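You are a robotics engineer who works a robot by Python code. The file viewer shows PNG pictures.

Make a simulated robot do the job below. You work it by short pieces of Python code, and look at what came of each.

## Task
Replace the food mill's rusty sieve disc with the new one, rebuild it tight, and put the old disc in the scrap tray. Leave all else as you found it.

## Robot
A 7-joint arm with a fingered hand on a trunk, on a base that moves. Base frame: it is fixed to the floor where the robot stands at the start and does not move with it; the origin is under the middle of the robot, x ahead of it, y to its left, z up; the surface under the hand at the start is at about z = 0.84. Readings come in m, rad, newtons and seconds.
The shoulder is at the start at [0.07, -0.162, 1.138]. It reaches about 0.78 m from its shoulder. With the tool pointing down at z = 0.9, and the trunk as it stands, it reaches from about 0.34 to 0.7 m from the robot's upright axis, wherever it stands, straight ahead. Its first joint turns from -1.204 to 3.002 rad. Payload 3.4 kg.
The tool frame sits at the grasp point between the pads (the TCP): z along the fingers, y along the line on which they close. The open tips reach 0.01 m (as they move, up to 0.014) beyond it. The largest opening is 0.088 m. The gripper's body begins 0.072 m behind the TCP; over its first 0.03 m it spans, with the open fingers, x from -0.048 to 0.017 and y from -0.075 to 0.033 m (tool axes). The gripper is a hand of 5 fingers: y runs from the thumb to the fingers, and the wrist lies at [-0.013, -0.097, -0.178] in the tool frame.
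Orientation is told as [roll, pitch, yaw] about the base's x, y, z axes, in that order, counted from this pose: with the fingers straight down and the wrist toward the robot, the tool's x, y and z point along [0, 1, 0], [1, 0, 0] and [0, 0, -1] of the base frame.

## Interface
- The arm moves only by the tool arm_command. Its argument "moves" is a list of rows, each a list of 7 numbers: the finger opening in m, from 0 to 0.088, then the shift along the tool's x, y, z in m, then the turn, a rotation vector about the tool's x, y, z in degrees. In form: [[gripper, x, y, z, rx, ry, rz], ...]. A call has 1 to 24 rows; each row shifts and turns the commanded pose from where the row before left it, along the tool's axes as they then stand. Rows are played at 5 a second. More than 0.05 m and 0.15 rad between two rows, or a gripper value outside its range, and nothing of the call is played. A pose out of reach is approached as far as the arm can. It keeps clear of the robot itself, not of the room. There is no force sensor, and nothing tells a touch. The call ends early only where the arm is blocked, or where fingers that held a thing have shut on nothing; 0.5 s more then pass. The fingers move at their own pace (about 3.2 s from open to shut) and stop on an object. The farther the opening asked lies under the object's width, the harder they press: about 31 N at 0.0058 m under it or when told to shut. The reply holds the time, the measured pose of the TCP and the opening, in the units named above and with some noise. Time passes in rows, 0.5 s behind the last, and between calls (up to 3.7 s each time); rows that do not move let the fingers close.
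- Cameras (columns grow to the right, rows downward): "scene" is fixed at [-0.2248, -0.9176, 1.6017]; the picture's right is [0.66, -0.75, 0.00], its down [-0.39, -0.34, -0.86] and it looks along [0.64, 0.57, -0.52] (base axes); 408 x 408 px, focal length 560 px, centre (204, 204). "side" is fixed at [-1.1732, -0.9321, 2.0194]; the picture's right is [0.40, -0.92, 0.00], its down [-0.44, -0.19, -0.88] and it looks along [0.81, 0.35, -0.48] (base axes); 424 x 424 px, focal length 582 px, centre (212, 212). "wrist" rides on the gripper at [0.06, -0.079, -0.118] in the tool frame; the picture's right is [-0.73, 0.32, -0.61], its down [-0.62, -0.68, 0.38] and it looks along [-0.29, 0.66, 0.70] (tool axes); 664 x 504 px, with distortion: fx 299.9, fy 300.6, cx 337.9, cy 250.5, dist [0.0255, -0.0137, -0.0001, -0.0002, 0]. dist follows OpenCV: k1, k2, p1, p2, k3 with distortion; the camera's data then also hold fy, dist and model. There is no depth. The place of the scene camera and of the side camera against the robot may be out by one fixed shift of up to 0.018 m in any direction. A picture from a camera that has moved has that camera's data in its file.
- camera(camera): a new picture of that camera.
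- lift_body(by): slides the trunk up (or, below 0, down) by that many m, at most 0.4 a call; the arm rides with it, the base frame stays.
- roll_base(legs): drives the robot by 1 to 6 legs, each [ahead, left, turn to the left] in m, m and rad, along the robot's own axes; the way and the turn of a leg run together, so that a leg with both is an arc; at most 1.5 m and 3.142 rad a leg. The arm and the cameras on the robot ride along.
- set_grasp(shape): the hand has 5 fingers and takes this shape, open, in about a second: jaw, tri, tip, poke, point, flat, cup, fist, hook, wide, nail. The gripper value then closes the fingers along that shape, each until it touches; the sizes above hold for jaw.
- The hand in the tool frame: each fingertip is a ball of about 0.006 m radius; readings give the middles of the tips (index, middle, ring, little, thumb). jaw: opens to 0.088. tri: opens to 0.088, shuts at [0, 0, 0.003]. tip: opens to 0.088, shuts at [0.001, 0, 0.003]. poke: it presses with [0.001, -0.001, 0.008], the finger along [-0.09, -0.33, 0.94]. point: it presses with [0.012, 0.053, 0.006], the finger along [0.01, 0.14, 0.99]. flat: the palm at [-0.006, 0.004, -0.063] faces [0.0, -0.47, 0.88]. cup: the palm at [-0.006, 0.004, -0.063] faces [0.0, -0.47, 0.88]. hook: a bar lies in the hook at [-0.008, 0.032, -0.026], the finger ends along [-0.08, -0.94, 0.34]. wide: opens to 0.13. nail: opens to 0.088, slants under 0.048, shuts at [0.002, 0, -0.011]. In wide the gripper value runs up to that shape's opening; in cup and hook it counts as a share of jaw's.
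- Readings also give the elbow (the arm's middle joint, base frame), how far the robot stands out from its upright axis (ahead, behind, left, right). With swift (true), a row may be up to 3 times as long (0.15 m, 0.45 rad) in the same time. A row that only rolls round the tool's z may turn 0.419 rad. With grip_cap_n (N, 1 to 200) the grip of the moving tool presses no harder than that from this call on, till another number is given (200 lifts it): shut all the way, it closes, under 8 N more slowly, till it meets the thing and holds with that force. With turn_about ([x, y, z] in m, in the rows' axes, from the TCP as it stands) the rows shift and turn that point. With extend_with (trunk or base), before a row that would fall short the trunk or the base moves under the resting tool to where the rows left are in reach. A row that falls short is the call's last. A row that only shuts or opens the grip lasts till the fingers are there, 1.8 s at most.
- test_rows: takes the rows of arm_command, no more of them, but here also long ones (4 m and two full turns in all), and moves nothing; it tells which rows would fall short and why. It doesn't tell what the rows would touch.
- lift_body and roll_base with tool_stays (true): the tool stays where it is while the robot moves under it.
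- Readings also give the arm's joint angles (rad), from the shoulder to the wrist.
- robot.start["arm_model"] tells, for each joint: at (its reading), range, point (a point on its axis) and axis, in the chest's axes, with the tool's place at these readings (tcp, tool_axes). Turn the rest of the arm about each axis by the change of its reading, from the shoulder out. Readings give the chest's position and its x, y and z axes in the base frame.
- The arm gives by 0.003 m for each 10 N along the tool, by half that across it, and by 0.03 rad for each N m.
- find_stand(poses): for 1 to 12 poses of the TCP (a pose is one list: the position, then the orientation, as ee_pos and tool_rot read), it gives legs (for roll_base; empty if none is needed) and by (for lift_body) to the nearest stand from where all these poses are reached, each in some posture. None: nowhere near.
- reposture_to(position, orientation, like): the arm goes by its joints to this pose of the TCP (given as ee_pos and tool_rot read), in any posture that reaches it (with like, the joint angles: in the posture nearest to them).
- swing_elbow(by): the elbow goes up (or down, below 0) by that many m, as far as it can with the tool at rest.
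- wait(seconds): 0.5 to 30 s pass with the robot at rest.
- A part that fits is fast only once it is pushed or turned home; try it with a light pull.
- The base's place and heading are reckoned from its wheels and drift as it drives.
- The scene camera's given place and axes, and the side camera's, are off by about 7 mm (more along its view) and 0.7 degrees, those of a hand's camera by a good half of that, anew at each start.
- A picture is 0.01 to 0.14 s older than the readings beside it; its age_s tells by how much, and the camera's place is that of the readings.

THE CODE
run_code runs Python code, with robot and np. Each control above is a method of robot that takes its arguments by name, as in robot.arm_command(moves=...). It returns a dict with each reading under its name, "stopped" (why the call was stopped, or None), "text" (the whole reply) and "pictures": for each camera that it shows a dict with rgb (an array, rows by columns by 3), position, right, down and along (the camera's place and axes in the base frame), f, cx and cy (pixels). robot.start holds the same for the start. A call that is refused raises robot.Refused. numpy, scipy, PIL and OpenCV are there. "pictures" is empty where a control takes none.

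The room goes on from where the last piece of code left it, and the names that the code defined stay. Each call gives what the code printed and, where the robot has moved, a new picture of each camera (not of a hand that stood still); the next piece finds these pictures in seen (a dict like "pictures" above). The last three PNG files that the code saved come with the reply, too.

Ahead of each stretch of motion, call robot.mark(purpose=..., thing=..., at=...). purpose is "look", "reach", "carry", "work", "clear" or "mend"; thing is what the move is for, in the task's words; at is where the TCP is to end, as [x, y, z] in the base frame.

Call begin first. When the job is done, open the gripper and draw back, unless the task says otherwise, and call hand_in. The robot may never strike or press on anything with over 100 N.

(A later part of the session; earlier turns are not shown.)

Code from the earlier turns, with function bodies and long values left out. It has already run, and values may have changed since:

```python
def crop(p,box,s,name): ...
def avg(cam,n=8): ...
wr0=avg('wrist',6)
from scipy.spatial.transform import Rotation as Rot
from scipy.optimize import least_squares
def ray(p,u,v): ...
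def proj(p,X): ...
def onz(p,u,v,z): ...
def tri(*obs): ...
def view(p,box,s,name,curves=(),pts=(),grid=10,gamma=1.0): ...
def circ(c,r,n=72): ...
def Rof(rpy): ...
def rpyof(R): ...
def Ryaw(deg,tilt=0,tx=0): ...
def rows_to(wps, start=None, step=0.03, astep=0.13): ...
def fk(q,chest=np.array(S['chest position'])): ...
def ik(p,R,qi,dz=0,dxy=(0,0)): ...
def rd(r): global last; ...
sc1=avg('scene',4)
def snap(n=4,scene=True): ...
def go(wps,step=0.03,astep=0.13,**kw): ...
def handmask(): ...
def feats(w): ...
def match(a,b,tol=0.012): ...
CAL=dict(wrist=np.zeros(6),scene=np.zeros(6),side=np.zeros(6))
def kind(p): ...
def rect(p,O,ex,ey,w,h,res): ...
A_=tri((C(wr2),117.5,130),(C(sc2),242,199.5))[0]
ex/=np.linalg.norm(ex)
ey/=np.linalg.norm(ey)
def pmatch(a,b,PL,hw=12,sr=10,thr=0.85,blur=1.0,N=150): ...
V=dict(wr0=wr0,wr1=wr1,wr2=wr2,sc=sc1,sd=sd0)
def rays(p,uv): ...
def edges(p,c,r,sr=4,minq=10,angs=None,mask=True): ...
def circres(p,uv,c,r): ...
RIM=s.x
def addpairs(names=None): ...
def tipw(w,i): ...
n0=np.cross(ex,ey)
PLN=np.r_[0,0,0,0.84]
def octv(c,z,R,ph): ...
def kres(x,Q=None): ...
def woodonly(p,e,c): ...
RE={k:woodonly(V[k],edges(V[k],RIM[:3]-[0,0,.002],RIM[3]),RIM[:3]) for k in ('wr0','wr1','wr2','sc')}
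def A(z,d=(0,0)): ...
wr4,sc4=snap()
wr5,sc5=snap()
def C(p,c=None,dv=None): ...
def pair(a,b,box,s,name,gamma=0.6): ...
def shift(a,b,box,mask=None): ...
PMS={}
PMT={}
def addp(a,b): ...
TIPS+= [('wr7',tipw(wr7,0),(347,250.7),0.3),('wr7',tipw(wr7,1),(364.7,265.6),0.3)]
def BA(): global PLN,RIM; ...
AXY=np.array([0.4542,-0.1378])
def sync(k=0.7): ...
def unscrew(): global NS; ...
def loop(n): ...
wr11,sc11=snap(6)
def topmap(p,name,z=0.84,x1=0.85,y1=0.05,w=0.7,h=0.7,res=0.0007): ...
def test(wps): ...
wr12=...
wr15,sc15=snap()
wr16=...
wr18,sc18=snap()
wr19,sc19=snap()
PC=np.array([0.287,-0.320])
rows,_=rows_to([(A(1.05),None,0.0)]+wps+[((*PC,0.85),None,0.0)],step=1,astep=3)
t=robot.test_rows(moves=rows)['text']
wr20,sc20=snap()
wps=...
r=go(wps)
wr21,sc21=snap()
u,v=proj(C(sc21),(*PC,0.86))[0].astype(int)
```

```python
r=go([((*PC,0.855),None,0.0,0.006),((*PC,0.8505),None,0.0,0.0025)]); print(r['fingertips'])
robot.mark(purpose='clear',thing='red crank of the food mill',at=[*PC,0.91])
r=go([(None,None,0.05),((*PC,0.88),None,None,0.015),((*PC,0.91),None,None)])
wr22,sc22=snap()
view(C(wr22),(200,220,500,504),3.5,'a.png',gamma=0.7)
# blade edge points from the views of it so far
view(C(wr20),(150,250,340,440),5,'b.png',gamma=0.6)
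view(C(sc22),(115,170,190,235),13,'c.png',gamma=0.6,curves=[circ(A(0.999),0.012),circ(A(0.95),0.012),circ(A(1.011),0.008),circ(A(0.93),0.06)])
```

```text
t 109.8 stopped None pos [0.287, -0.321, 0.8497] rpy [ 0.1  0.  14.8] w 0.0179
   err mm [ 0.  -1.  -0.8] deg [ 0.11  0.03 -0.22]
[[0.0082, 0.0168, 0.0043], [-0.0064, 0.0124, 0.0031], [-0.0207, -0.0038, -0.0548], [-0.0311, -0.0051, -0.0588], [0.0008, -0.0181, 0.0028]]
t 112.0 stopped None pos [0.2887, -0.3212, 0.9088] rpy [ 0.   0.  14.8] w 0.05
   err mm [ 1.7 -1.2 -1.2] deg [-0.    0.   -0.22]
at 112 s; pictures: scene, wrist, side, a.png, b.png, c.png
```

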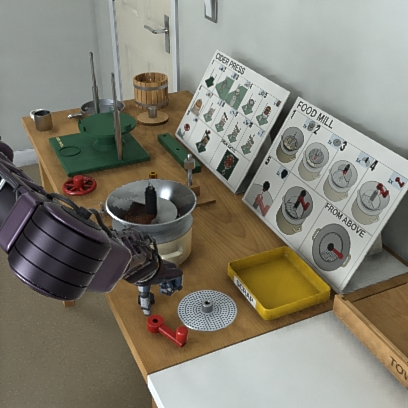

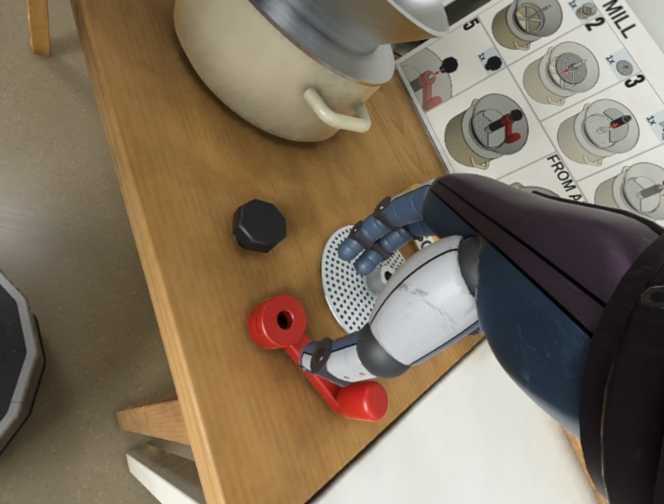

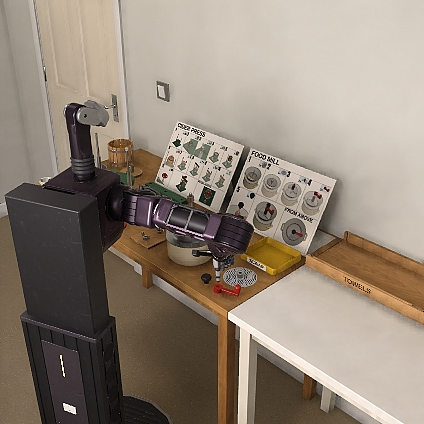

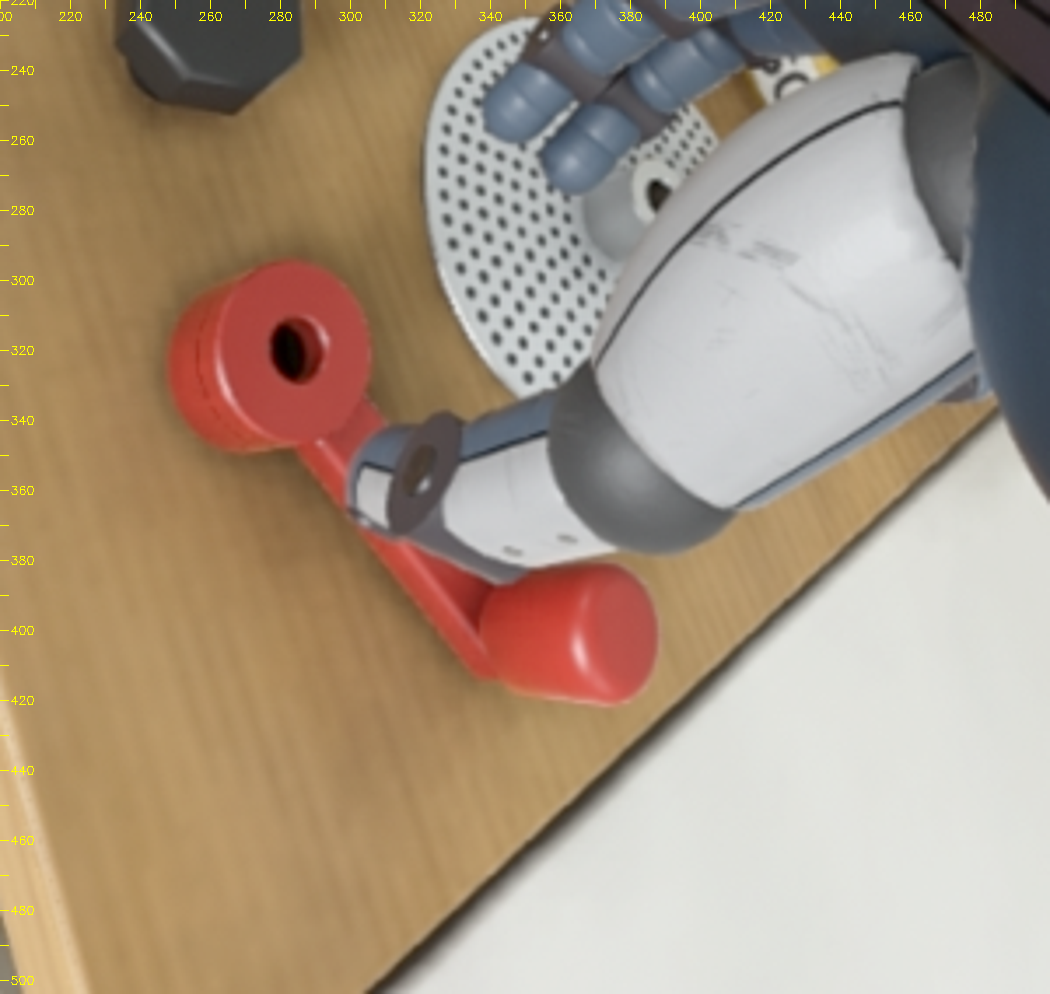

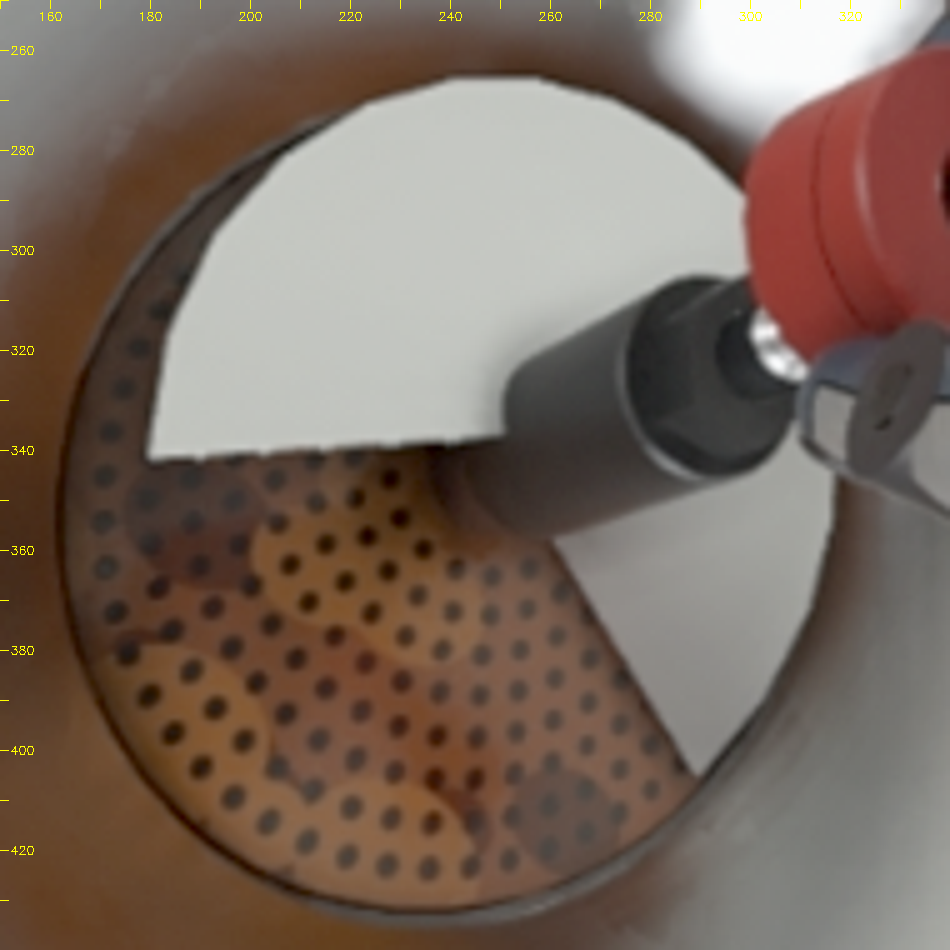

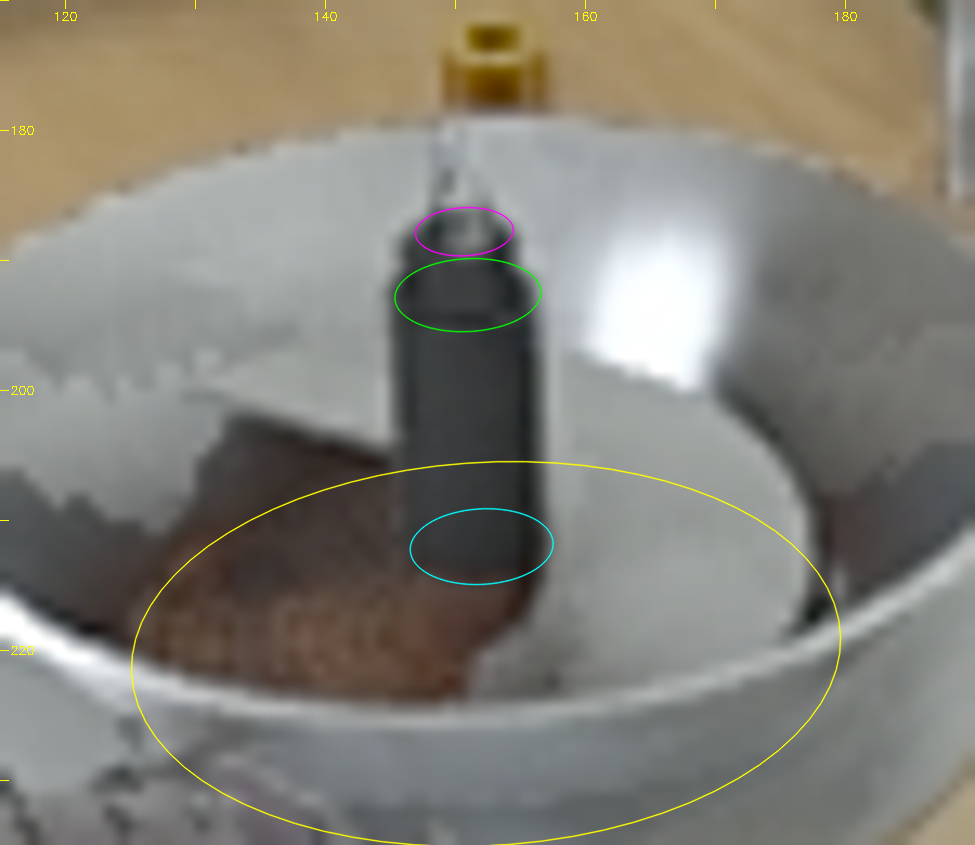

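```python
V.update(wr11=wr11,wr12=wr12,wr15=wr15,wr16=wr16,wr20=wr20,wr21=wr21,wr22=wr22)
for k in ('wr8','wr10','wr9'):
    V.pop(k); RE.pop(k,None)
for D in (PMS,PMT):
    for k in list(D):
        if k[0] not in V or k[1] not in V: D.pop(k)
for a,b in [('wr16','sc'),('wr16','wr4'),('wr16','wr3'),('wr20','wr16'),('wr21','wr22'),('wr21','wr3'),('wr22','wr2'),('wr22','sc'),('wr21','sc'),('wr11','wr4'),('wr11','wr1'),('wr22','wr16')]: addp(a,b)
for k in ('wr11','wr16','wr20'): RE[k]=woodonly(V[k],edges(V[k],RIM[:3],RIM[3],sr=3.5),RIM[:3])
dpts={'wr15':[(365,385),(293,490),(426,490),(310,430),(415,430)],'wr16':[(381,496),(412,440),(349,465)],'sc':[(177.6,310),(237,310),(207,289.8),(207,331)],'wr12':[(402,381),(335,490),(477,490)],'wr22':[(321,270),(350,225),(340,321)]}
s=least_squares(lambda x:np.concatenate([circres(C(V[k]),np.array(v),x[:3],x[3]) for k,v in dpts.items()]),[0.39,-0.36,0.842,0.06]); DISC=s.x; print(DISC,s.fun.round(1))
DE={k:woodonly(V[k],edges(V[k],DISC[:3],DISC[3],sr=5 if k!='sc' else 2,mask=False),DISC[:3]) for k in ('wr12','wr15','wr16','wr20','wr22','sc','wr3')}; print({k:len(v) for k,v in DE.items()})
# rim seen from the side: its outline against the wall in wr12 / wr15
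view(C(wr15),(330,0,664,260),3,'a.png',gamma=0.7,curves=[circ(RIM[:3],RIM[3]),circ(A(1.029),0.004),circ(A(0.999),0.012)])
view(C(wr12),(330,0,664,260),3,'b.png',gamma=0.7,curves=[circ(RIM[:3],RIM[3]),circ(A(1.029),0.004),circ(A(0.999),0.012)])
def BA():
    global RIM,PLN,DISC
    W=[k for k in V if 'tp' in V[k]]
    def f(x,rep=False):
        cal=dict(wrist=x[:6],scene=x[6:12],side=x[12:18]); dv=dict(zip(W,x[30:].reshape(-1,6))); Q={k:C(v,cal[kind(v)],dv.get(k)) for k,v in V.items()}; out={}
        n=n0+x[22]*ex+x[23]*ey; d0=n@A_+x[24]
        for (a,b),m in PMS.items():
            if len(m)==0: continue
            d=rays(Q[a],m[:,0]); X=Q[a]['position']+d*((d0-n@Q[a]['position'])/(d@n))[:,None]; out['S',a,b]=(proj(Q[b],X)-m[:,1]).ravel()
        for (a,b),m in PMT.items():
            if len(m)==0 or np.linalg.norm(Q[a]['position']-Q[b]['position'])<0.02: continue
            d=rays(Q[a],m[:,0]); X=Q[a]['position']+d*((x[25]-Q[a]['position'][2])/d[:,2])[:,None]; u=proj(Q[b],X); tg=proj(Q[b],X+d*1e-3)-u; tg/=np.linalg.norm(tg,axis=1)[:,None]; e=u-m[:,1]
            out['T',a,b]=e[:,0]*tg[:,1]-e[:,1]*tg[:,0]
        for k,e in RE.items():
            if len(e): out['R',k]=circres(Q[k],e,x[18:21],x[21])*0.6
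        for k,e in DE.items():
            if len(e): out['D',k]=circres(Q[k],e,x[26:29],x[29])*0.3
        out['tips']=np.concatenate([(proj(C(V[k],cal[kind(V[k])],np.zeros(6)),X)[0]-uv)*w for k,X,uv,w in TIPS])
        out['prior']=np.r_[x[:3]/0.005,x[3:6]/0.008,x[6:9]/0.015,x[9:12]/0.013,x[12:15]/0.015,x[15:18]/0.013,(x[25]-0.84)*100,(x[30:].reshape(-1,6)/[.0007,.0007,.0007,.002,.002,.002]).ravel()]*0.3
        if rep: return out
        return np.concatenate(list(out.values()))
    x0=np.r_[CAL['wrist'],CAL['scene'],CAL['side'],RIM,PLN,DISC,np.concatenate([V[k].get('dv',np.zeros(6)) for k in W])]
    s=least_squares(f,x0,loss='soft_l1',f_scale=0.5,x_scale=0.001,max_nfev=12); s=least_squares(f,s.x,loss='cauchy',f_scale=0.8,x_scale=0.001,max_nfev=6); x=s.x
    CAL.update(wrist=x[:6],scene=x[6:12],side=x[12:18]); RIM=x[18:22]; PLN=x[22:26]; DISC=x[26:30]
    for k,d in zip(W,x[30:].reshape(-1,6)): V[k]['dv']=d; print(k,(d*1000).round(1))
    sd=np.sqrt(np.diag(np.linalg.inv(s.jac.T@s.jac+1e-6*np.eye(len(x)))))*0.3
    print(CAL,'\nrim',RIM,PLN,'disc',DISC,'\nsd',sd[:6],sd[18:22]); o=f(x,True)
    print({k:round(float(np.median(abs(v))),2) for k,v in o.items() if len(v)>8 and np.median(abs(v))>0.1}); print(o['tips'].round(1))
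BA()
hi=tri((C(wr4),187,311),(C(wr11),276,279),(C(wr16),188,378)); lo=tri((C(wr4),279,414),(C(wr5),174,320),(C(wr0),406,421))
for X,e in (hi,lo): d=X[:2]-AXY; print(X,e,np.hypot(*d),np.degrees(np.arctan2(d[1],d[0])))
op={'wr20':[(162,355),(238,432),(190,290),(185,411),(280,415)],'wr11':[(240,283),(200,297),(270,289)],'wr4':[(165,350),(235,429),(185,297)]}
s=least_squares(lambda x:np.concatenate([circres(C(V[k]),np.array(v),np.array([*AXY,x[0]]),x[1]) for k,v in op.items()]),[0.93,0.06]); print('old disc',s.x,s.fun.round(1))
print('new hub top',tri((C(wr15),387.7,483.7),(C(wr20),388.7,436.5),(C(sc1),207.2,302.8)))
```

```text
[ 0.3904 -0.3585  0.8412  0.0602] [ 0.3 -1.3  0.8  1.3 -0.1  1.2  0.4  2.4  0.1  0.9 -0.9  0.9 -0.2 -0.8 -1.3 -1.9 -0.1 -0. ]
{'wr12': 52, 'wr15': 41, 'wr16': 62, 'wr20': 59, 'wr22': 38, 'sc': 117, 'wr3': 35}
wr0 [ 0.2 -0.1  0.5 -1.6  0.4 -0.9]
wr1 [-0.5  0.4 -0.2 -1.   0.5 -0.2]
wr2 [ 0.5 -0.7  0.2  2.8 -1.8  0.9]
wr3 [-1.1  0.2 -1.2  1.  -0.4  0.8]
wr4 [-0.1 -0.3  0.5 -1.  -0.1 -0.6]
wr5 [ 1.2 -0.3  0.6  1.3  1.7  0. ]
wr7 [-0.9  0.3  0.7 -0.9 -2.   0. ]
wr11 [ 0.6 -0.4  0.5  1.7 -1.  -1.1]
wr12 [ 0.3  0.3 -0.8 -0.2  2.1  0.4]
wr15 [ 0.7  0.6 -0.5  0.2  1.4  0.8]
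wr16 [ 0.1  0.  -0.1 -0.4  0.3  0.4]
wr20 [-1.2 -0.4  0.5 -1.3 -0.8  1.1]
wr21 [ 0.5  0.1 -0.7  0.1  0.7 -1.6]
wr22 [ 0.3  0.2  0.9 -0.8  0.5 -0.5]
{'wrist': array([-0.0048,  0.0047, -0.0007,  0.0082, -0.0069, -0.0016]), 'scene': array([-0.0157,  0.0054, -0.0155, -0.0056, -0.005 , -0.0044]), 'side': array([-0.0105,  0.0083, -0.0095, -0.0028,  0.0036,  0.0042])} 
rim [ 0.4545 -0.1379  0.9773  0.0983] [-0.0032 -0.0165  0.0065  0.8399] disc [ 0.3897 -0.3579  0.8411  0.0601] 
sd [0.0003 0.0004 0.0005 0.0014 0.0013 0.0015] [0.0003 0.0002 0.0004 0.0002]
{('S', 'wr11', 'wr1'): 0.11, ('T', 'wr16', 'wr3'): 0.14, ('R', 'wr0'): 0.21, ('R', 'sc'): 0.21, ('R', 'wr5'): 0.1, ('R', 'wr7'): 0.11, ('R', 'wr11'): 0.13, ('R', 'wr20'): 0.14, ('D', 'wr16'): 0.13, ('D', 'wr20'): 0.13, ('D', 'wr22'): 0.11, ('D', 'wr3'): 0.11, 'tips': 0.26, 'prior': 0.14}
[-0.1  0.2 -0.4 -0.5  0.7 -0.6  0.5 -0.3 -0.2 -0.2 -0.6  0.  -0.1 -0.1]
[ 0.4205 -0.0923  0.9649] [0.0013, 0.0006, 0.001] 0.05666720358351578 126.54245620265121
[ 0.4322 -0.1896  0.9346] [0.0003, 0.0001, 0.0002] 0.05626396357637098 -112.9931199245981
old disc [0.9336 0.0592] [-1.4  0.1 -1.7 -0.5  1.9 -0.4  0.4 -2.2  0.   0.8  2.2]
new hub top (array([ 0.3896, -0.3576,  0.8593]), [0.0002, 0.0003, 0.0001])
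at 112 s; pictures: a.png, b.png
```

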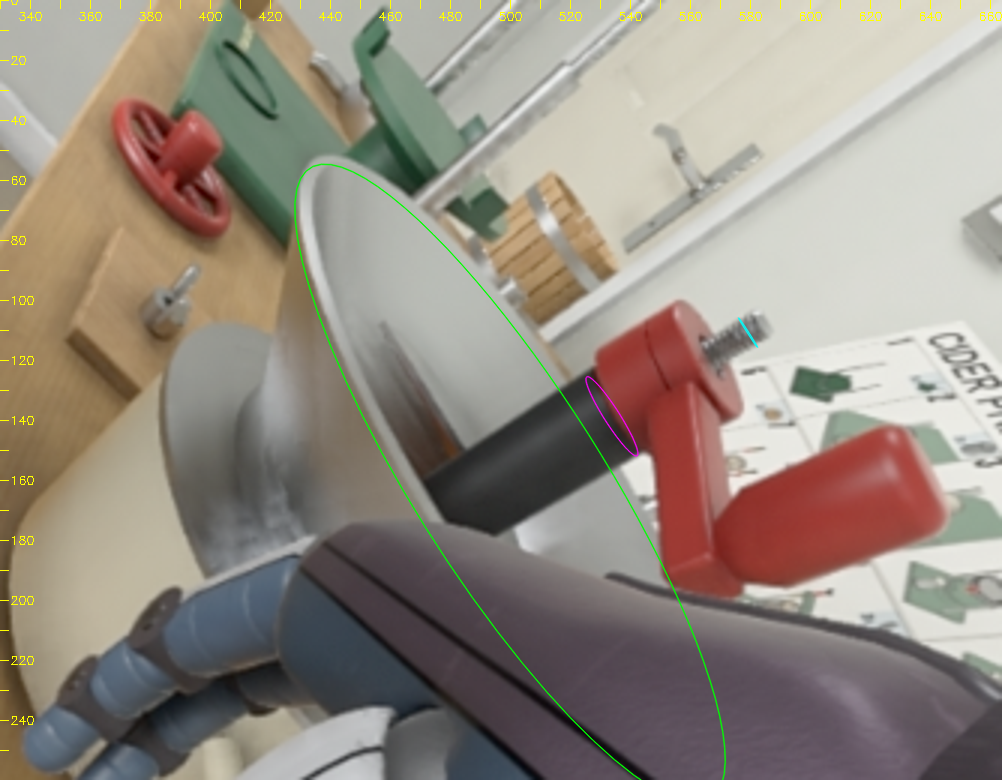

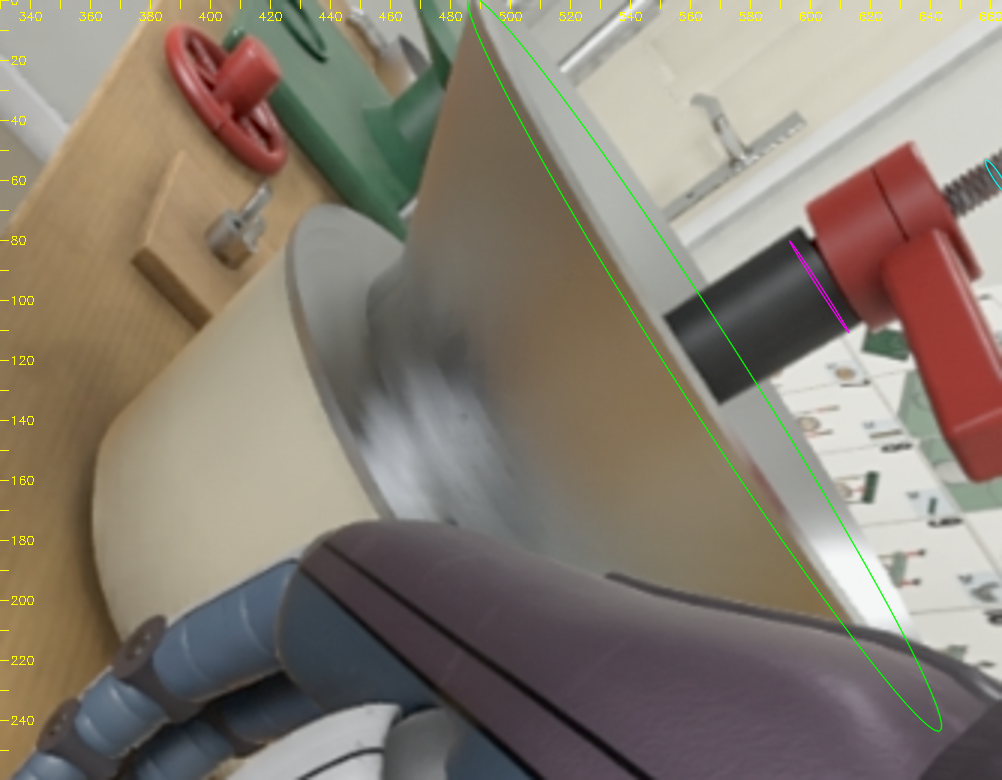

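```python
from scipy.spatial import ConvexHull
AXY=np.array([0.4544,-0.1378])
# blade frame: origin on the axis at the shaft's foot (z=0.950), x along the low edge
th=np.radians(np.arange(0,241,12)); zb=lambda t:-0.0172+0.030*t/np.radians(240)
pts=np.array([[r*np.cos(t),r*np.sin(t),zb(t)] for t in th for r in (0.0125,0.0565)]+[[.012*np.cos(t),.012*np.sin(t),z] for t in np.linspace(0,6.28,16) for z in (0,0.051,0.062)])
cb=np.array([[r*np.cos(t)*r,r*np.sin(t)*r,zb(t)*r,r] for t in th for r in np.linspace(.012,.0565,10)]).sum(0); cb=cb[:3]/cb[3]
H=ConvexHull(pts)
for fb in (0.8,0.55,0.35):
    com=fb*cb+(1-fb)*np.array([0,0,0.028]); print('blade share',fb,com)
    for sx,eq in zip(H.simplices,H.equations):
        n=eq[:3]; d=-(n@com+eq[3]); P=com+d*n; T=pts[sx]; w=np.linalg.lstsq(np.vstack([T.T,np.ones(3)]),np.r_[P,1],rcond=None)[0]
        if w.min()>-0.01 and n[2]<-0.3: print('  tilt',np.degrees(np.arccos(-n[2])).round(1),'down dir az',np.degrees(np.arctan2(n[1],n[0])).round(0),'h',round(d,4),'origin h',round(-eq[3],4),w.round(2),T.round(3).tolist())
for X in (onz(C(wr20),290,405.5,0.9346),onz(C(wr20),179.5,342,0.965)): d=X[:2]-AXY; print(np.hypot(*d),np.degrees(np.arctan2(d[1],d[0])))
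def blade_curves(O,R):
    t=np.radians(np.arange(0,241,6)); out=np.stack([.0565*np.cos(t),.0565*np.sin(t),zb(t)+.0018],1); inn=out*[.012/.0565,.012/.0565,1]
    sq=lambda z:np.array([[a*.008,b*.008,z] for a,b in ((1,1),(1,-1),(-1,-1),(-1,1),(1,1))])
    return [np.array(O)+c@R.T for c in (np.vstack([inn[:1],out,inn[-1:]]),circ((0,0,0),.012),circ((0,0,.051),.012),sq(0.062),circ((0,0,.062),.0055))]
Rz=lambda d:Rot.from_euler('z',d,degrees=True).as_matrix()
view(C(wr20),(150,250,340,440),5,'b.png',gamma=0.6,curves=blade_curves(A(0.950),Rz(-136)))
view(C(sc22),(115,170,190,235),13,'c.png',gamma=0.6,curves=blade_curves(A(0.950),Rz(-136)))
```

```text
blade share 0.8 [-0.0059  0.0102  0.0038]
  tilt 16.5 down dir az 175.0 h 0.0147 origin h 0.0129 [0.2  0.17 0.63] [[-0.046, 0.033, 0.001], [-0.052, 0.023, 0.002], [0.012, 0.0, -0.017]]
blade share 0.55 [-0.0041  0.007   0.0114]
  tilt 17.6 down dir az -174.0 h 0.0225 origin h 0.0126 [0.16 0.2  0.65] [[-0.055, 0.012, 0.004], [-0.052, 0.023, 0.002], [0.012, 0.0, -0.017]]
blade share 0.35 [-0.0026  0.0045  0.0174]
  tilt 18.7 down dir az -164.0 h 0.0285 origin h 0.0124 [0.17 0.65 0.18] [[-0.055, 0.012, 0.004], [0.012, 0.0, -0.017], [-0.056, 0.0, 0.005]]
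0.057258070478538266 -136.8601774860609
0.056518306809263105 103.90023270554659
at 112 s; pictures: b.png, c.png
```

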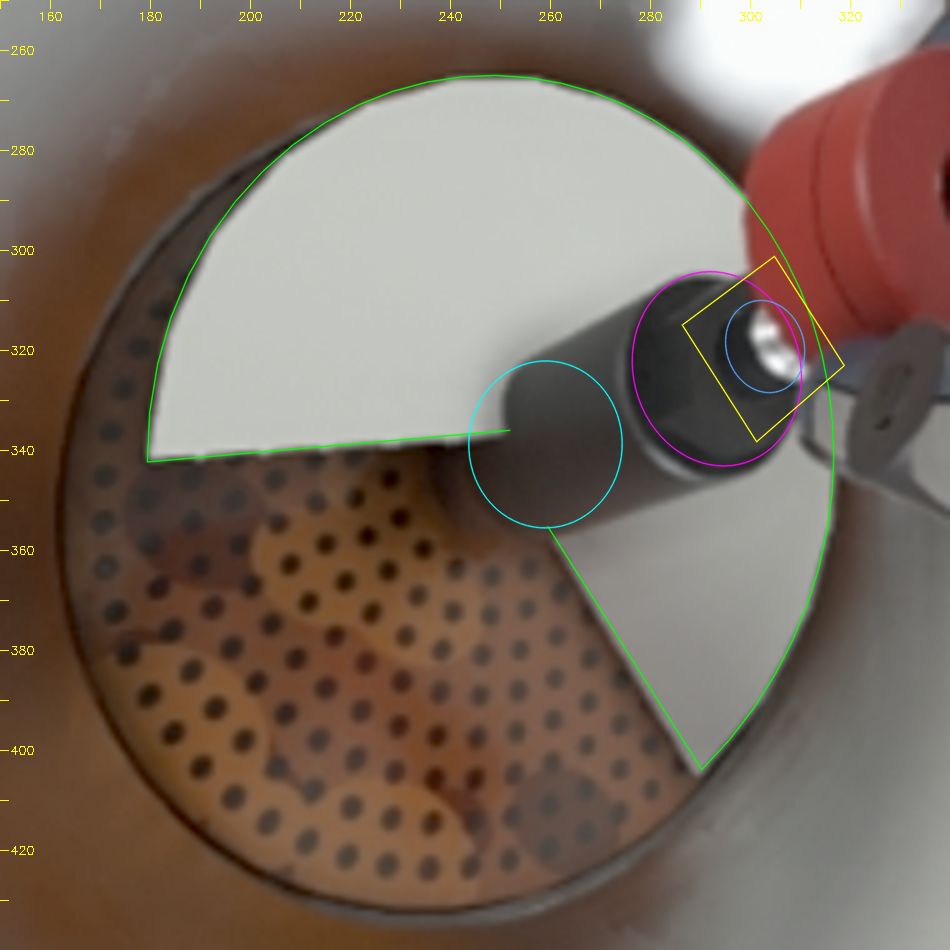

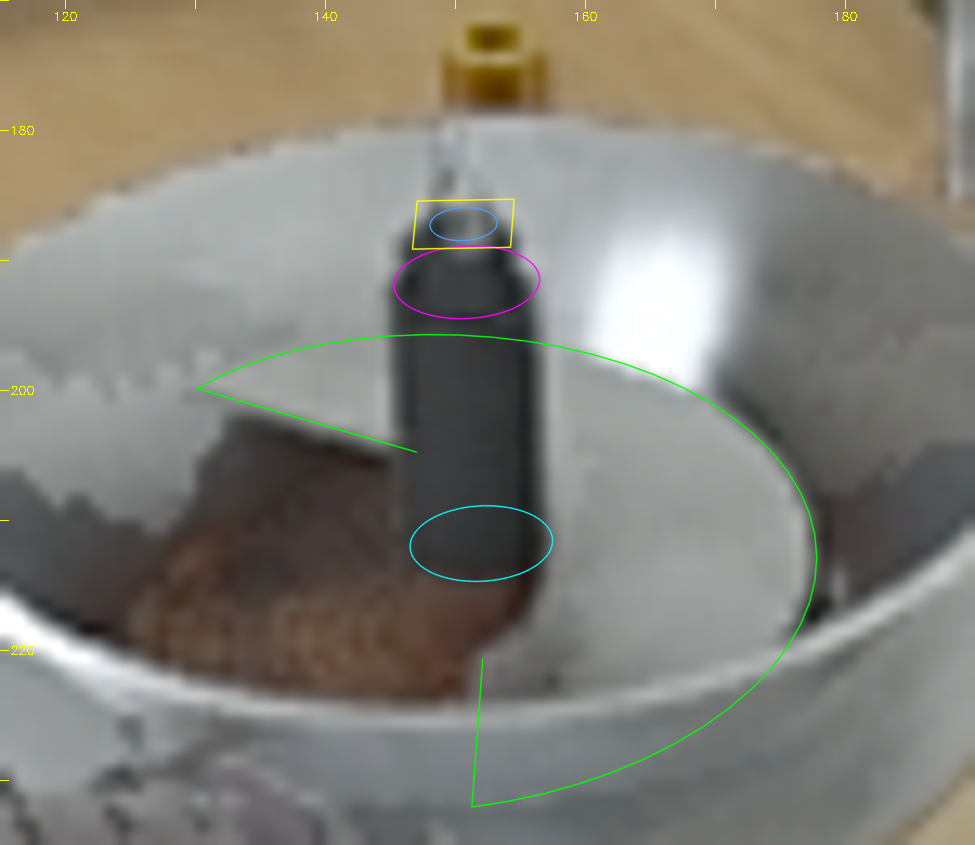

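```python
for fb in (0.8,0.55,0.35):
    com=fb*cb+(1-fb)*np.array([0,0,0.028]); o=[]
    for az in range(120,270,15):
        hs=[]
        for tl in np.arange(5,45,.25):
            n=np.array([np.sin(np.radians(tl))*np.cos(np.radians(az)),np.sin(np.radians(tl))*np.sin(np.radians(az)),-np.cos(np.radians(tl))]); hs.append((((pts-com)@n).max()*1000,tl))
        o.append((az,round(float(min(hs)[0]),2),float(min(hs)[1])))
    print(fb,o)
sync(0.5)
wps=[((0.32,-0.31,0.97),Ryaw(30),0.05),((0.385,-0.24,1.045),Ryaw(43),None),(A(1.065,(-0.015,-0.02)),None,None),(A(1.048),None,None)]
PB=np.array([0.615,-0.222])
rows,_=rows_to(wps+[(A(0.993),None,0.0),(A(1.11),None,0.0),((0.58,-0.21,1.06),Ryaw(20),0),((*PB,0.893),Ryaw(10,0,17),0)],step=1,astep=3); t=robot.test_rows(moves=rows)['text']; print(t)
print(Ryaw(0,0,17)[:,2])
if 'would fall short' not in t:
    robot.mark(purpose='reach',thing='blade of the food mill',at=list(A(0.993)))
    r=go(wps); print(r['joint angles'])
    wr23,sc23=snap(6)
    view(C(wr23),(235,280,345,380),10,'c.png',gamma=0.45,curves=blade_curves(A(0.950),Rz(-137))[:3])
```

```text
0.8 [(120, 17.08, 11.5), (135, 16.05, 12.75), (150, 15.32, 14.0), (165, 14.81, 15.5), (180, 14.83, 17.0), (195, 15.15, 18.5), (210, 15.99, 20.25), (225, 17.24, 22.5), (240, 18.97, 24.75), (255, 21.06, 27.25)]
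0.55 [(120, 25.22, 11.5), (135, 24.2, 12.75), (150, 23.42, 14.0), (165, 22.79, 15.5), (180, 22.59, 17.0), (195, 22.61, 18.5), (210, 23.08, 20.25), (225, 23.85, 22.5), (240, 25.05, 24.75), (255, 26.57, 27.25)]
0.35 [(120, 31.73, 11.5), (135, 30.72, 12.75), (150, 29.9, 14.0), (165, 29.17, 15.5), (180, 28.8, 17.0), (195, 28.58, 18.5), (210, 28.74, 20.25), (225, 29.13, 22.5), (240, 29.92, 24.75), (255, 30.98, 27.25)]
every row is in reach
fingertips at the last pose, as now bent (base frame): [[0.642, -0.21, 0.881], [0.644, -0.223, 0.881], [0.627, -0.241, 0.939], [0.63, -0.25, 0.945], [0.583, -0.226, 0.899]]
[-0.2924  0.     -0.9563]
t 116.0 stopped None pos [0.4543, -0.1354, 1.0474] rpy [ 0.2  0.2 43.1] w 0.05
   err mm [-0.1  2.4 -0.6] deg [0.01 0.24 0.09]
[1.213, 1.054, -1.175, 2.142, 1.274, -1.119, 0.321]
at 116 s; pictures: scene, wrist, side, c.png
```

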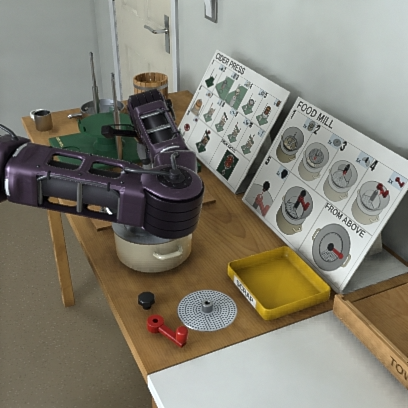

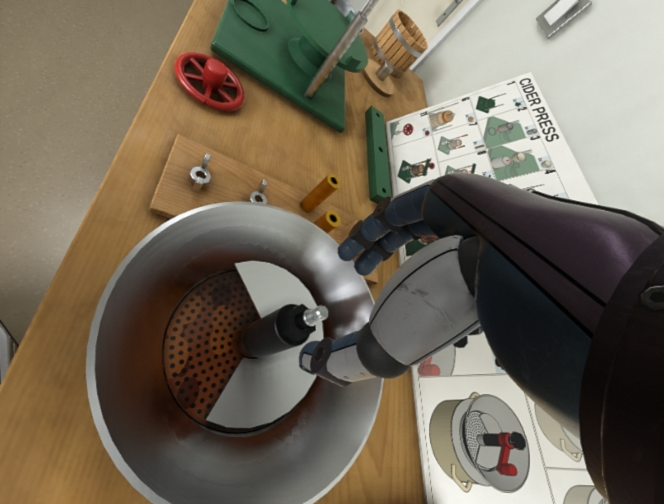

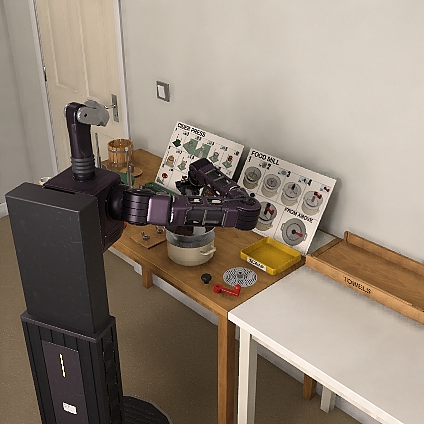

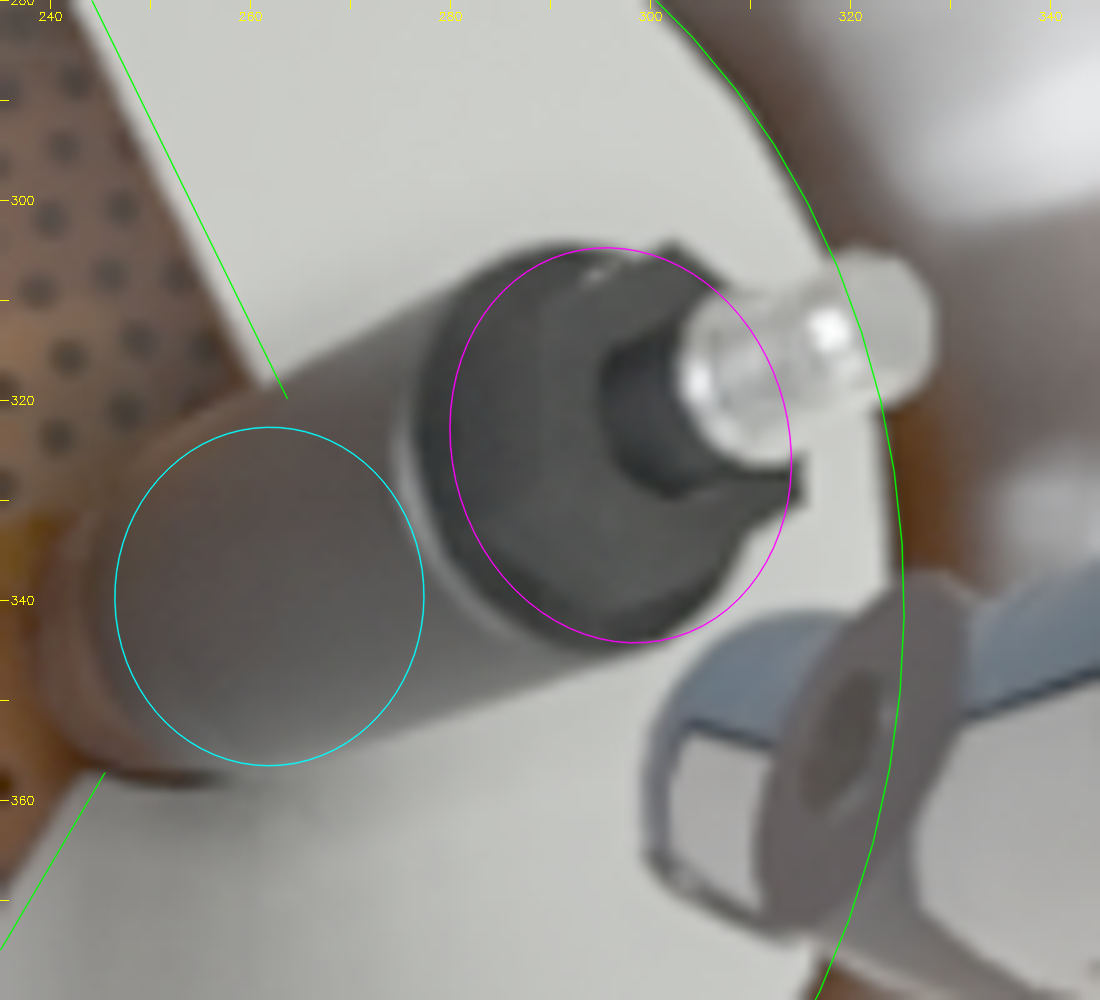

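```python
P=np.array([onz(C(wr23),u,v,1.010) for u,v in [(302,304),(289.5,310),(289,330),(301,339),(315,330.5)]]); c=(P[0]+P[3]+P[1]+P[4])/4
print(c,[(round(np.hypot(*(p-c)[:2]),4),round(np.degrees(np.arctan2(*(p-c)[1::-1])))) for p in P])
sync(0.6)
r=go([(A(1.02),Ryaw(43),0.044,0.015),(A(0.993),None,0.042,0.012),(None,None,0.0)],grip_cap_n=10); print(r['fingertips'])
wr24,sc24=snap()
view(C(wr24),(160,220,400,440),4.5,'c.png',gamma=0.55,curves=blade_curves(A(0.949),Rz(-137))[:3])
```

```text
[ 0.4521 -0.1373  1.01  ] [(np.float64(0.0101), 71), (np.float64(0.01), 129), (np.float64(0.0104), -163), (np.float64(0.0105), -112), (np.float64(0.0103), -47)]
t 119.3 stopped None pos [0.4536, -0.1379, 0.9938] rpy [ 0.2  0.1 43.1] w 0.0164
   err mm [-0.8 -0.1  0.8] deg [0.09 0.16 0.09]
[[0.0081, 0.0146, 0.004], [-0.0074, 0.0146, 0.0027], [-0.0219, -0.0059, -0.0514], [-0.0303, -0.0077, -0.0561], [0.0005, -0.0182, 0.0025]]
at 119 s; pictures: scene, wrist, side, c.png
```

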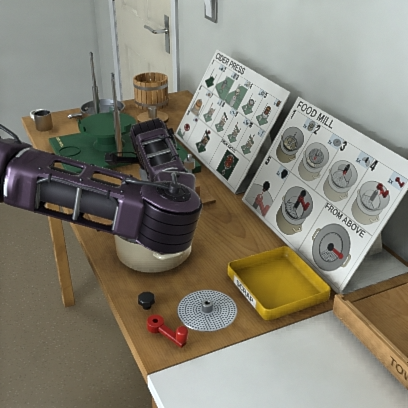

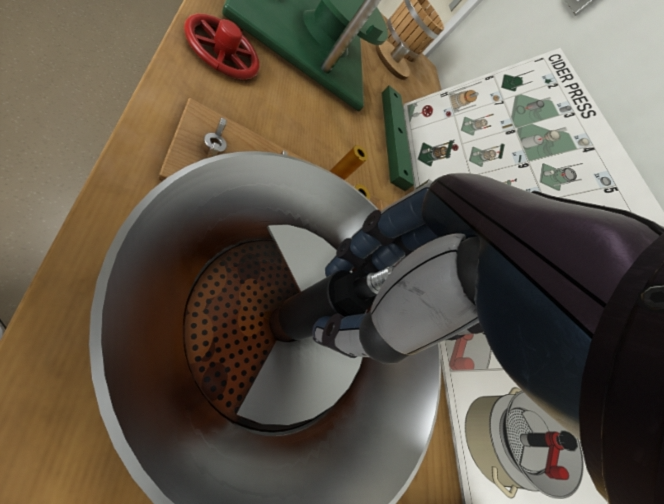

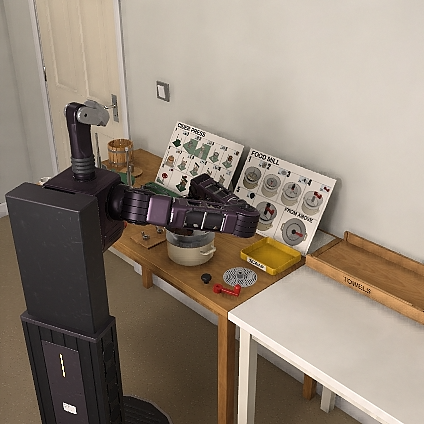

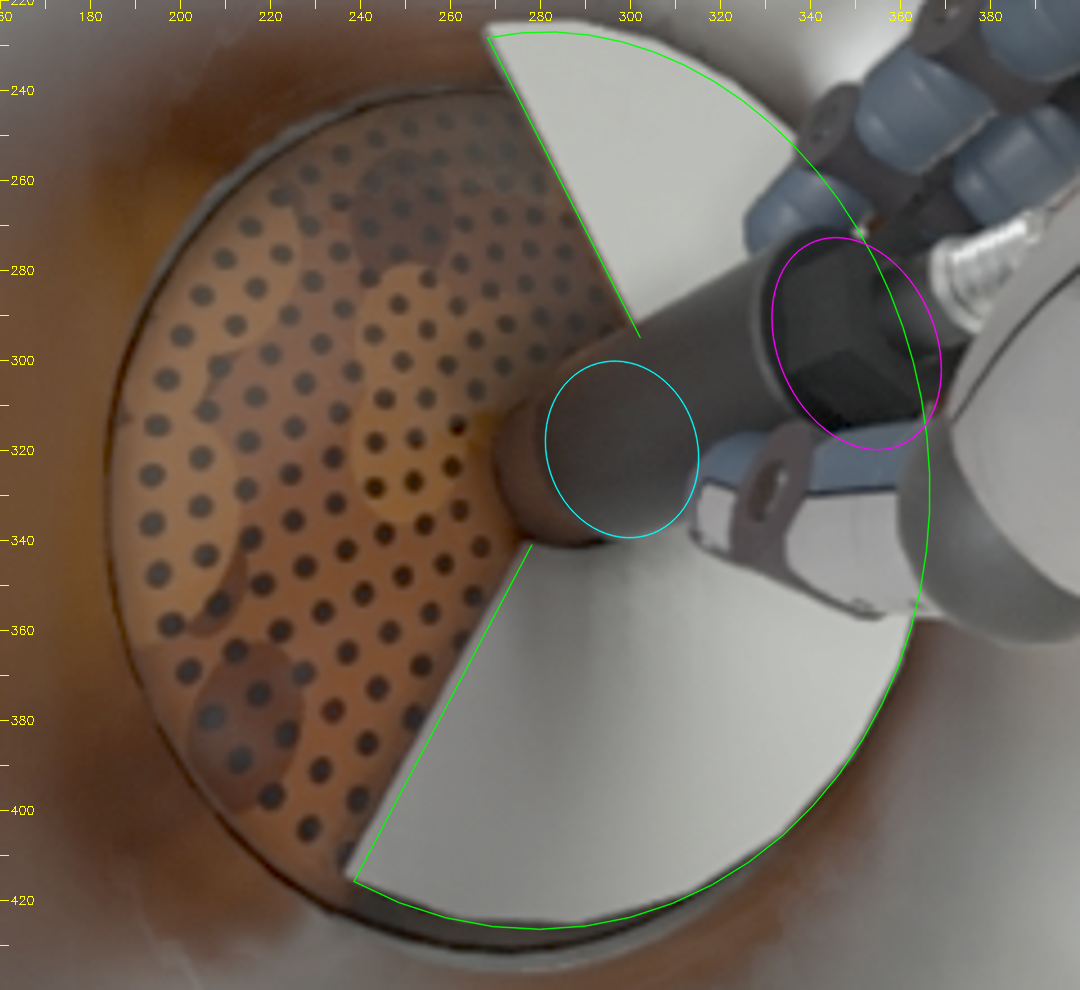

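```python
robot.mark(purpose='carry',thing='blade of the food mill',at=[*PB,0.894])
r=go([(A(1.005),None,0.0,0.006),(A(1.105),None,0.0,0.012)]); print(r['fingertips'],r['joint angles'])
wr25,sc25=snap()
O=np.array(last['ee_pos'])+[0,0,0.949-0.9938]
view(C(wr25),(130,200,400,470),4,'c.png',gamma=0.55,curves=blade_curves(O,Rz(-137))[:3])
view(C(sc25),(100,110,200,240),7,'b.png',gamma=0.55,curves=blade_curves(O,Rz(-137))[:3])
```

```text
t 122.0 stopped None pos [0.455, -0.1372, 1.1052] rpy [ 0.2  0.2 43.1] w 0.0168
   err mm [0.6 0.6 0.2] deg [0.01 0.24 0.09]
[[0.0076, 0.0143, 0.0039], [-0.0064, 0.0138, 0.0028], [-0.0212, -0.0039, -0.0553], [-0.0307, -0.0053, -0.0587], [-0.0003, -0.0169, 0.0032]] [1.321, 1.04, -1.086, 2.128, 1.412, -1.251, 0.311]
at 122 s; pictures: scene, wrist, side, c.png, b.png
```

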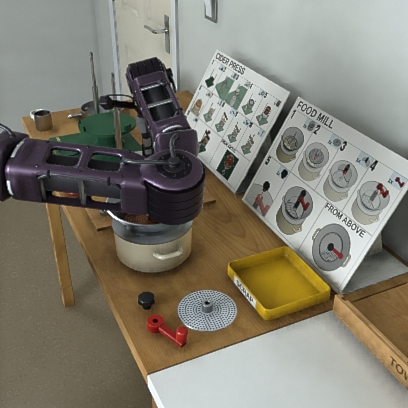

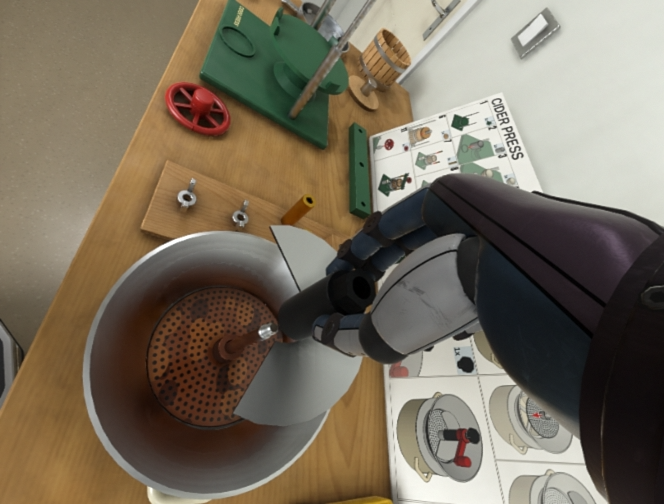

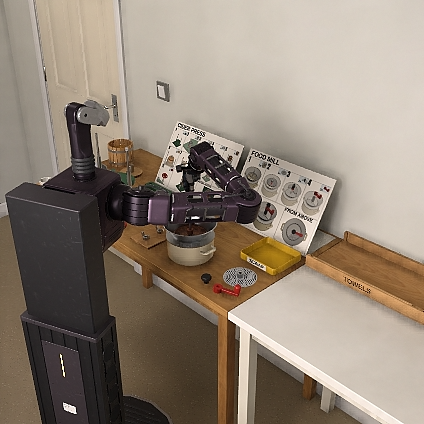

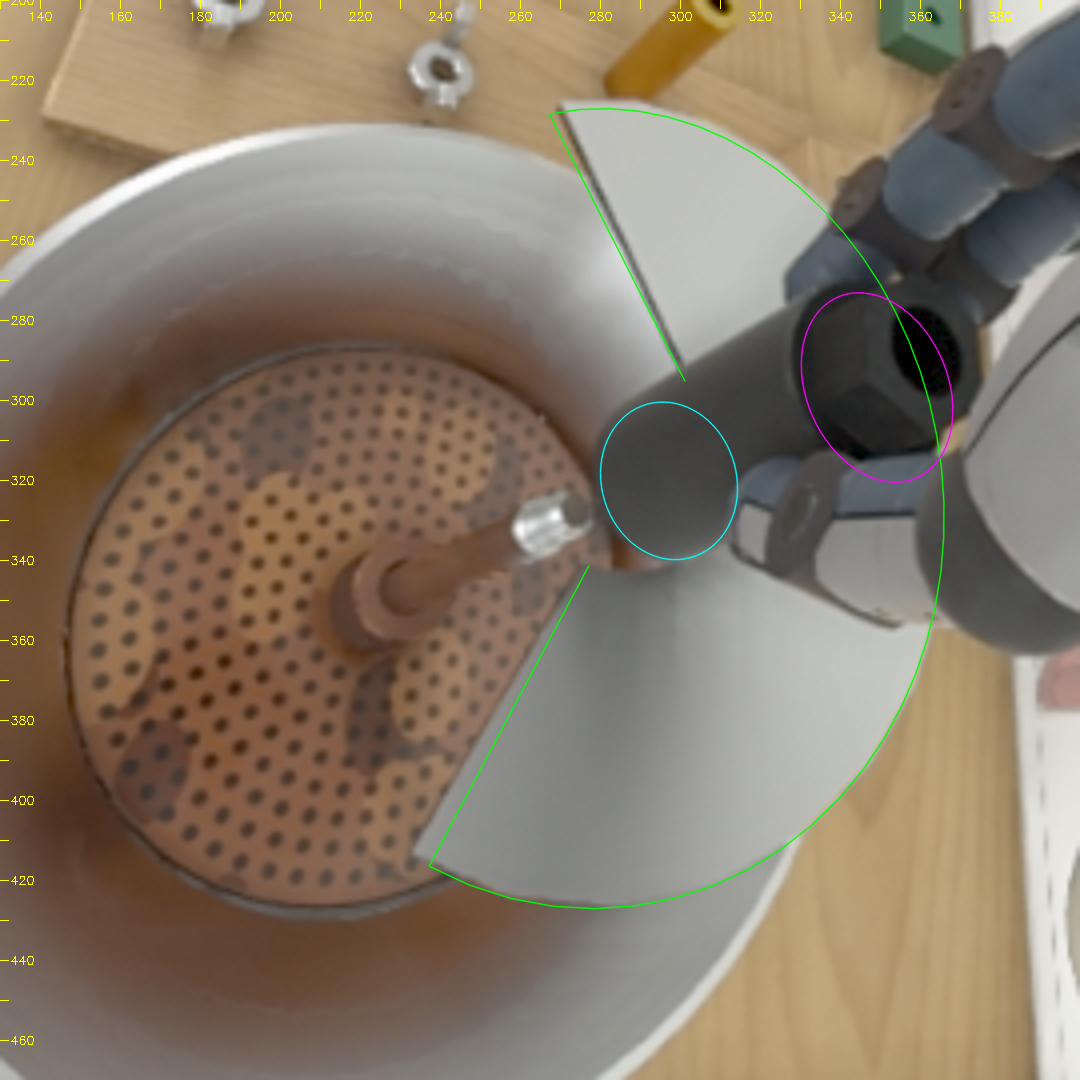

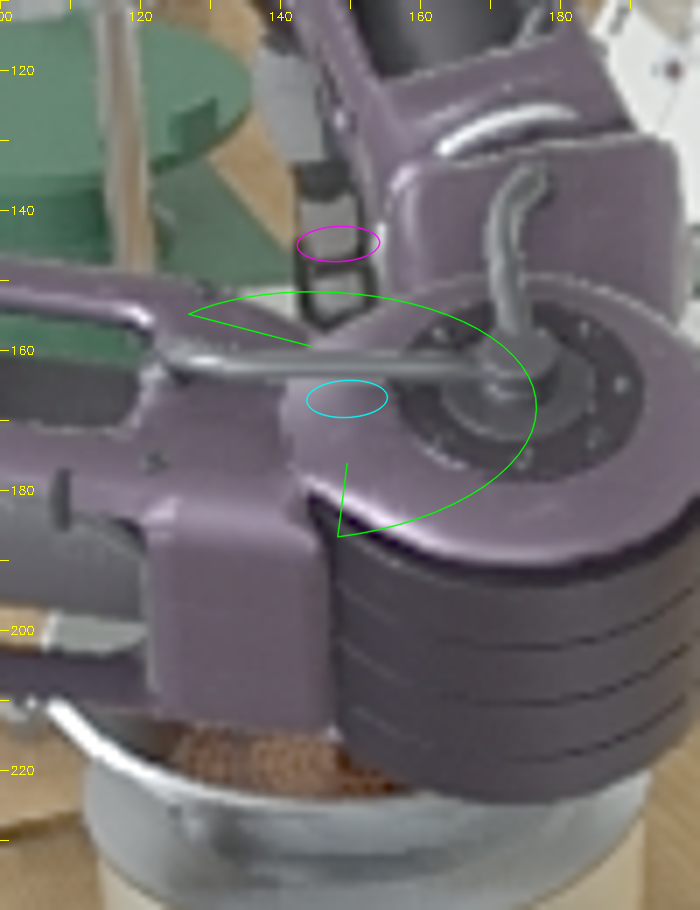

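```python
Rb_t=Ryaw(43).T@Rz(-139); Ob_t=np.array([0,0,0.0448])
PB=np.array([0.622,-0.222]); RB=Ryaw(12,0,17)
ztouch=0.840-((Ob_t+pts@Rb_t.T)@RB.T)[:,2].min(); print(ztouch)
wps=[((0.50,-0.16,1.112),Ryaw(36,0,3),0.0,0.025),((0.575,-0.20,1.09),Ryaw(22,0,10),0.0),((0.618,-0.22,1.04),Ryaw(14,0,15),0.0),((*PB,0.95),RB,0.0,0.025),((*PB,ztouch+0.012),RB,0.0,0.015)]
rows,_=rows_to(wps+[((*PB,ztouch),None,0.0)],step=1,astep=3); t=robot.test_rows(moves=rows)['text']; print(t)
if 'would fall short' not in t:
    r=go(wps); print(r['joint angles'],r['elbow'],r['fingertips'])
    wr26,sc26=snap()
    cs=blade_curves(wr26['tp']+wr26['tR']@Ob_t,wr26['tR']@Rb_t)[:3]
    view(C(wr26),(130,200,400,470),4,'c.png',gamma=0.55,curves=cs)
    view(C(sc26),(170,180,270,280),9,'b.png',gamma=0.55,curves=cs)
```

```text
0.8956384748724602
every row is in reach
fingertips at the last pose, as now bent (base frame): [[0.632, -0.213, 0.888], [0.636, -0.227, 0.889], [0.638, -0.241, 0.95], [0.64, -0.25, 0.954], [0.605, -0.226, 0.898]]
t 125.9 stopped None pos [0.6228, -0.2235, 0.9074] rpy [-0.2 17.  12. ] w 0.0168
   err mm [ 0.8 -1.5 -0.2] deg [-0.15 -0.07  0.08]
[1.297, 0.567, -1.513, 0.915, 1.379, -1.014, 0.169] [0.3359, -0.3016, 1.1633] [[0.0076, 0.0143, 0.0039], [-0.0067, 0.0135, 0.0037], [-0.0212, -0.0039, -0.0553], [-0.0307, -0.0053, -0.0587], [-0.0003, -0.0181, 0.0036]]
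at 126 s; pictures: scene, wrist, side, c.png, b.png
```

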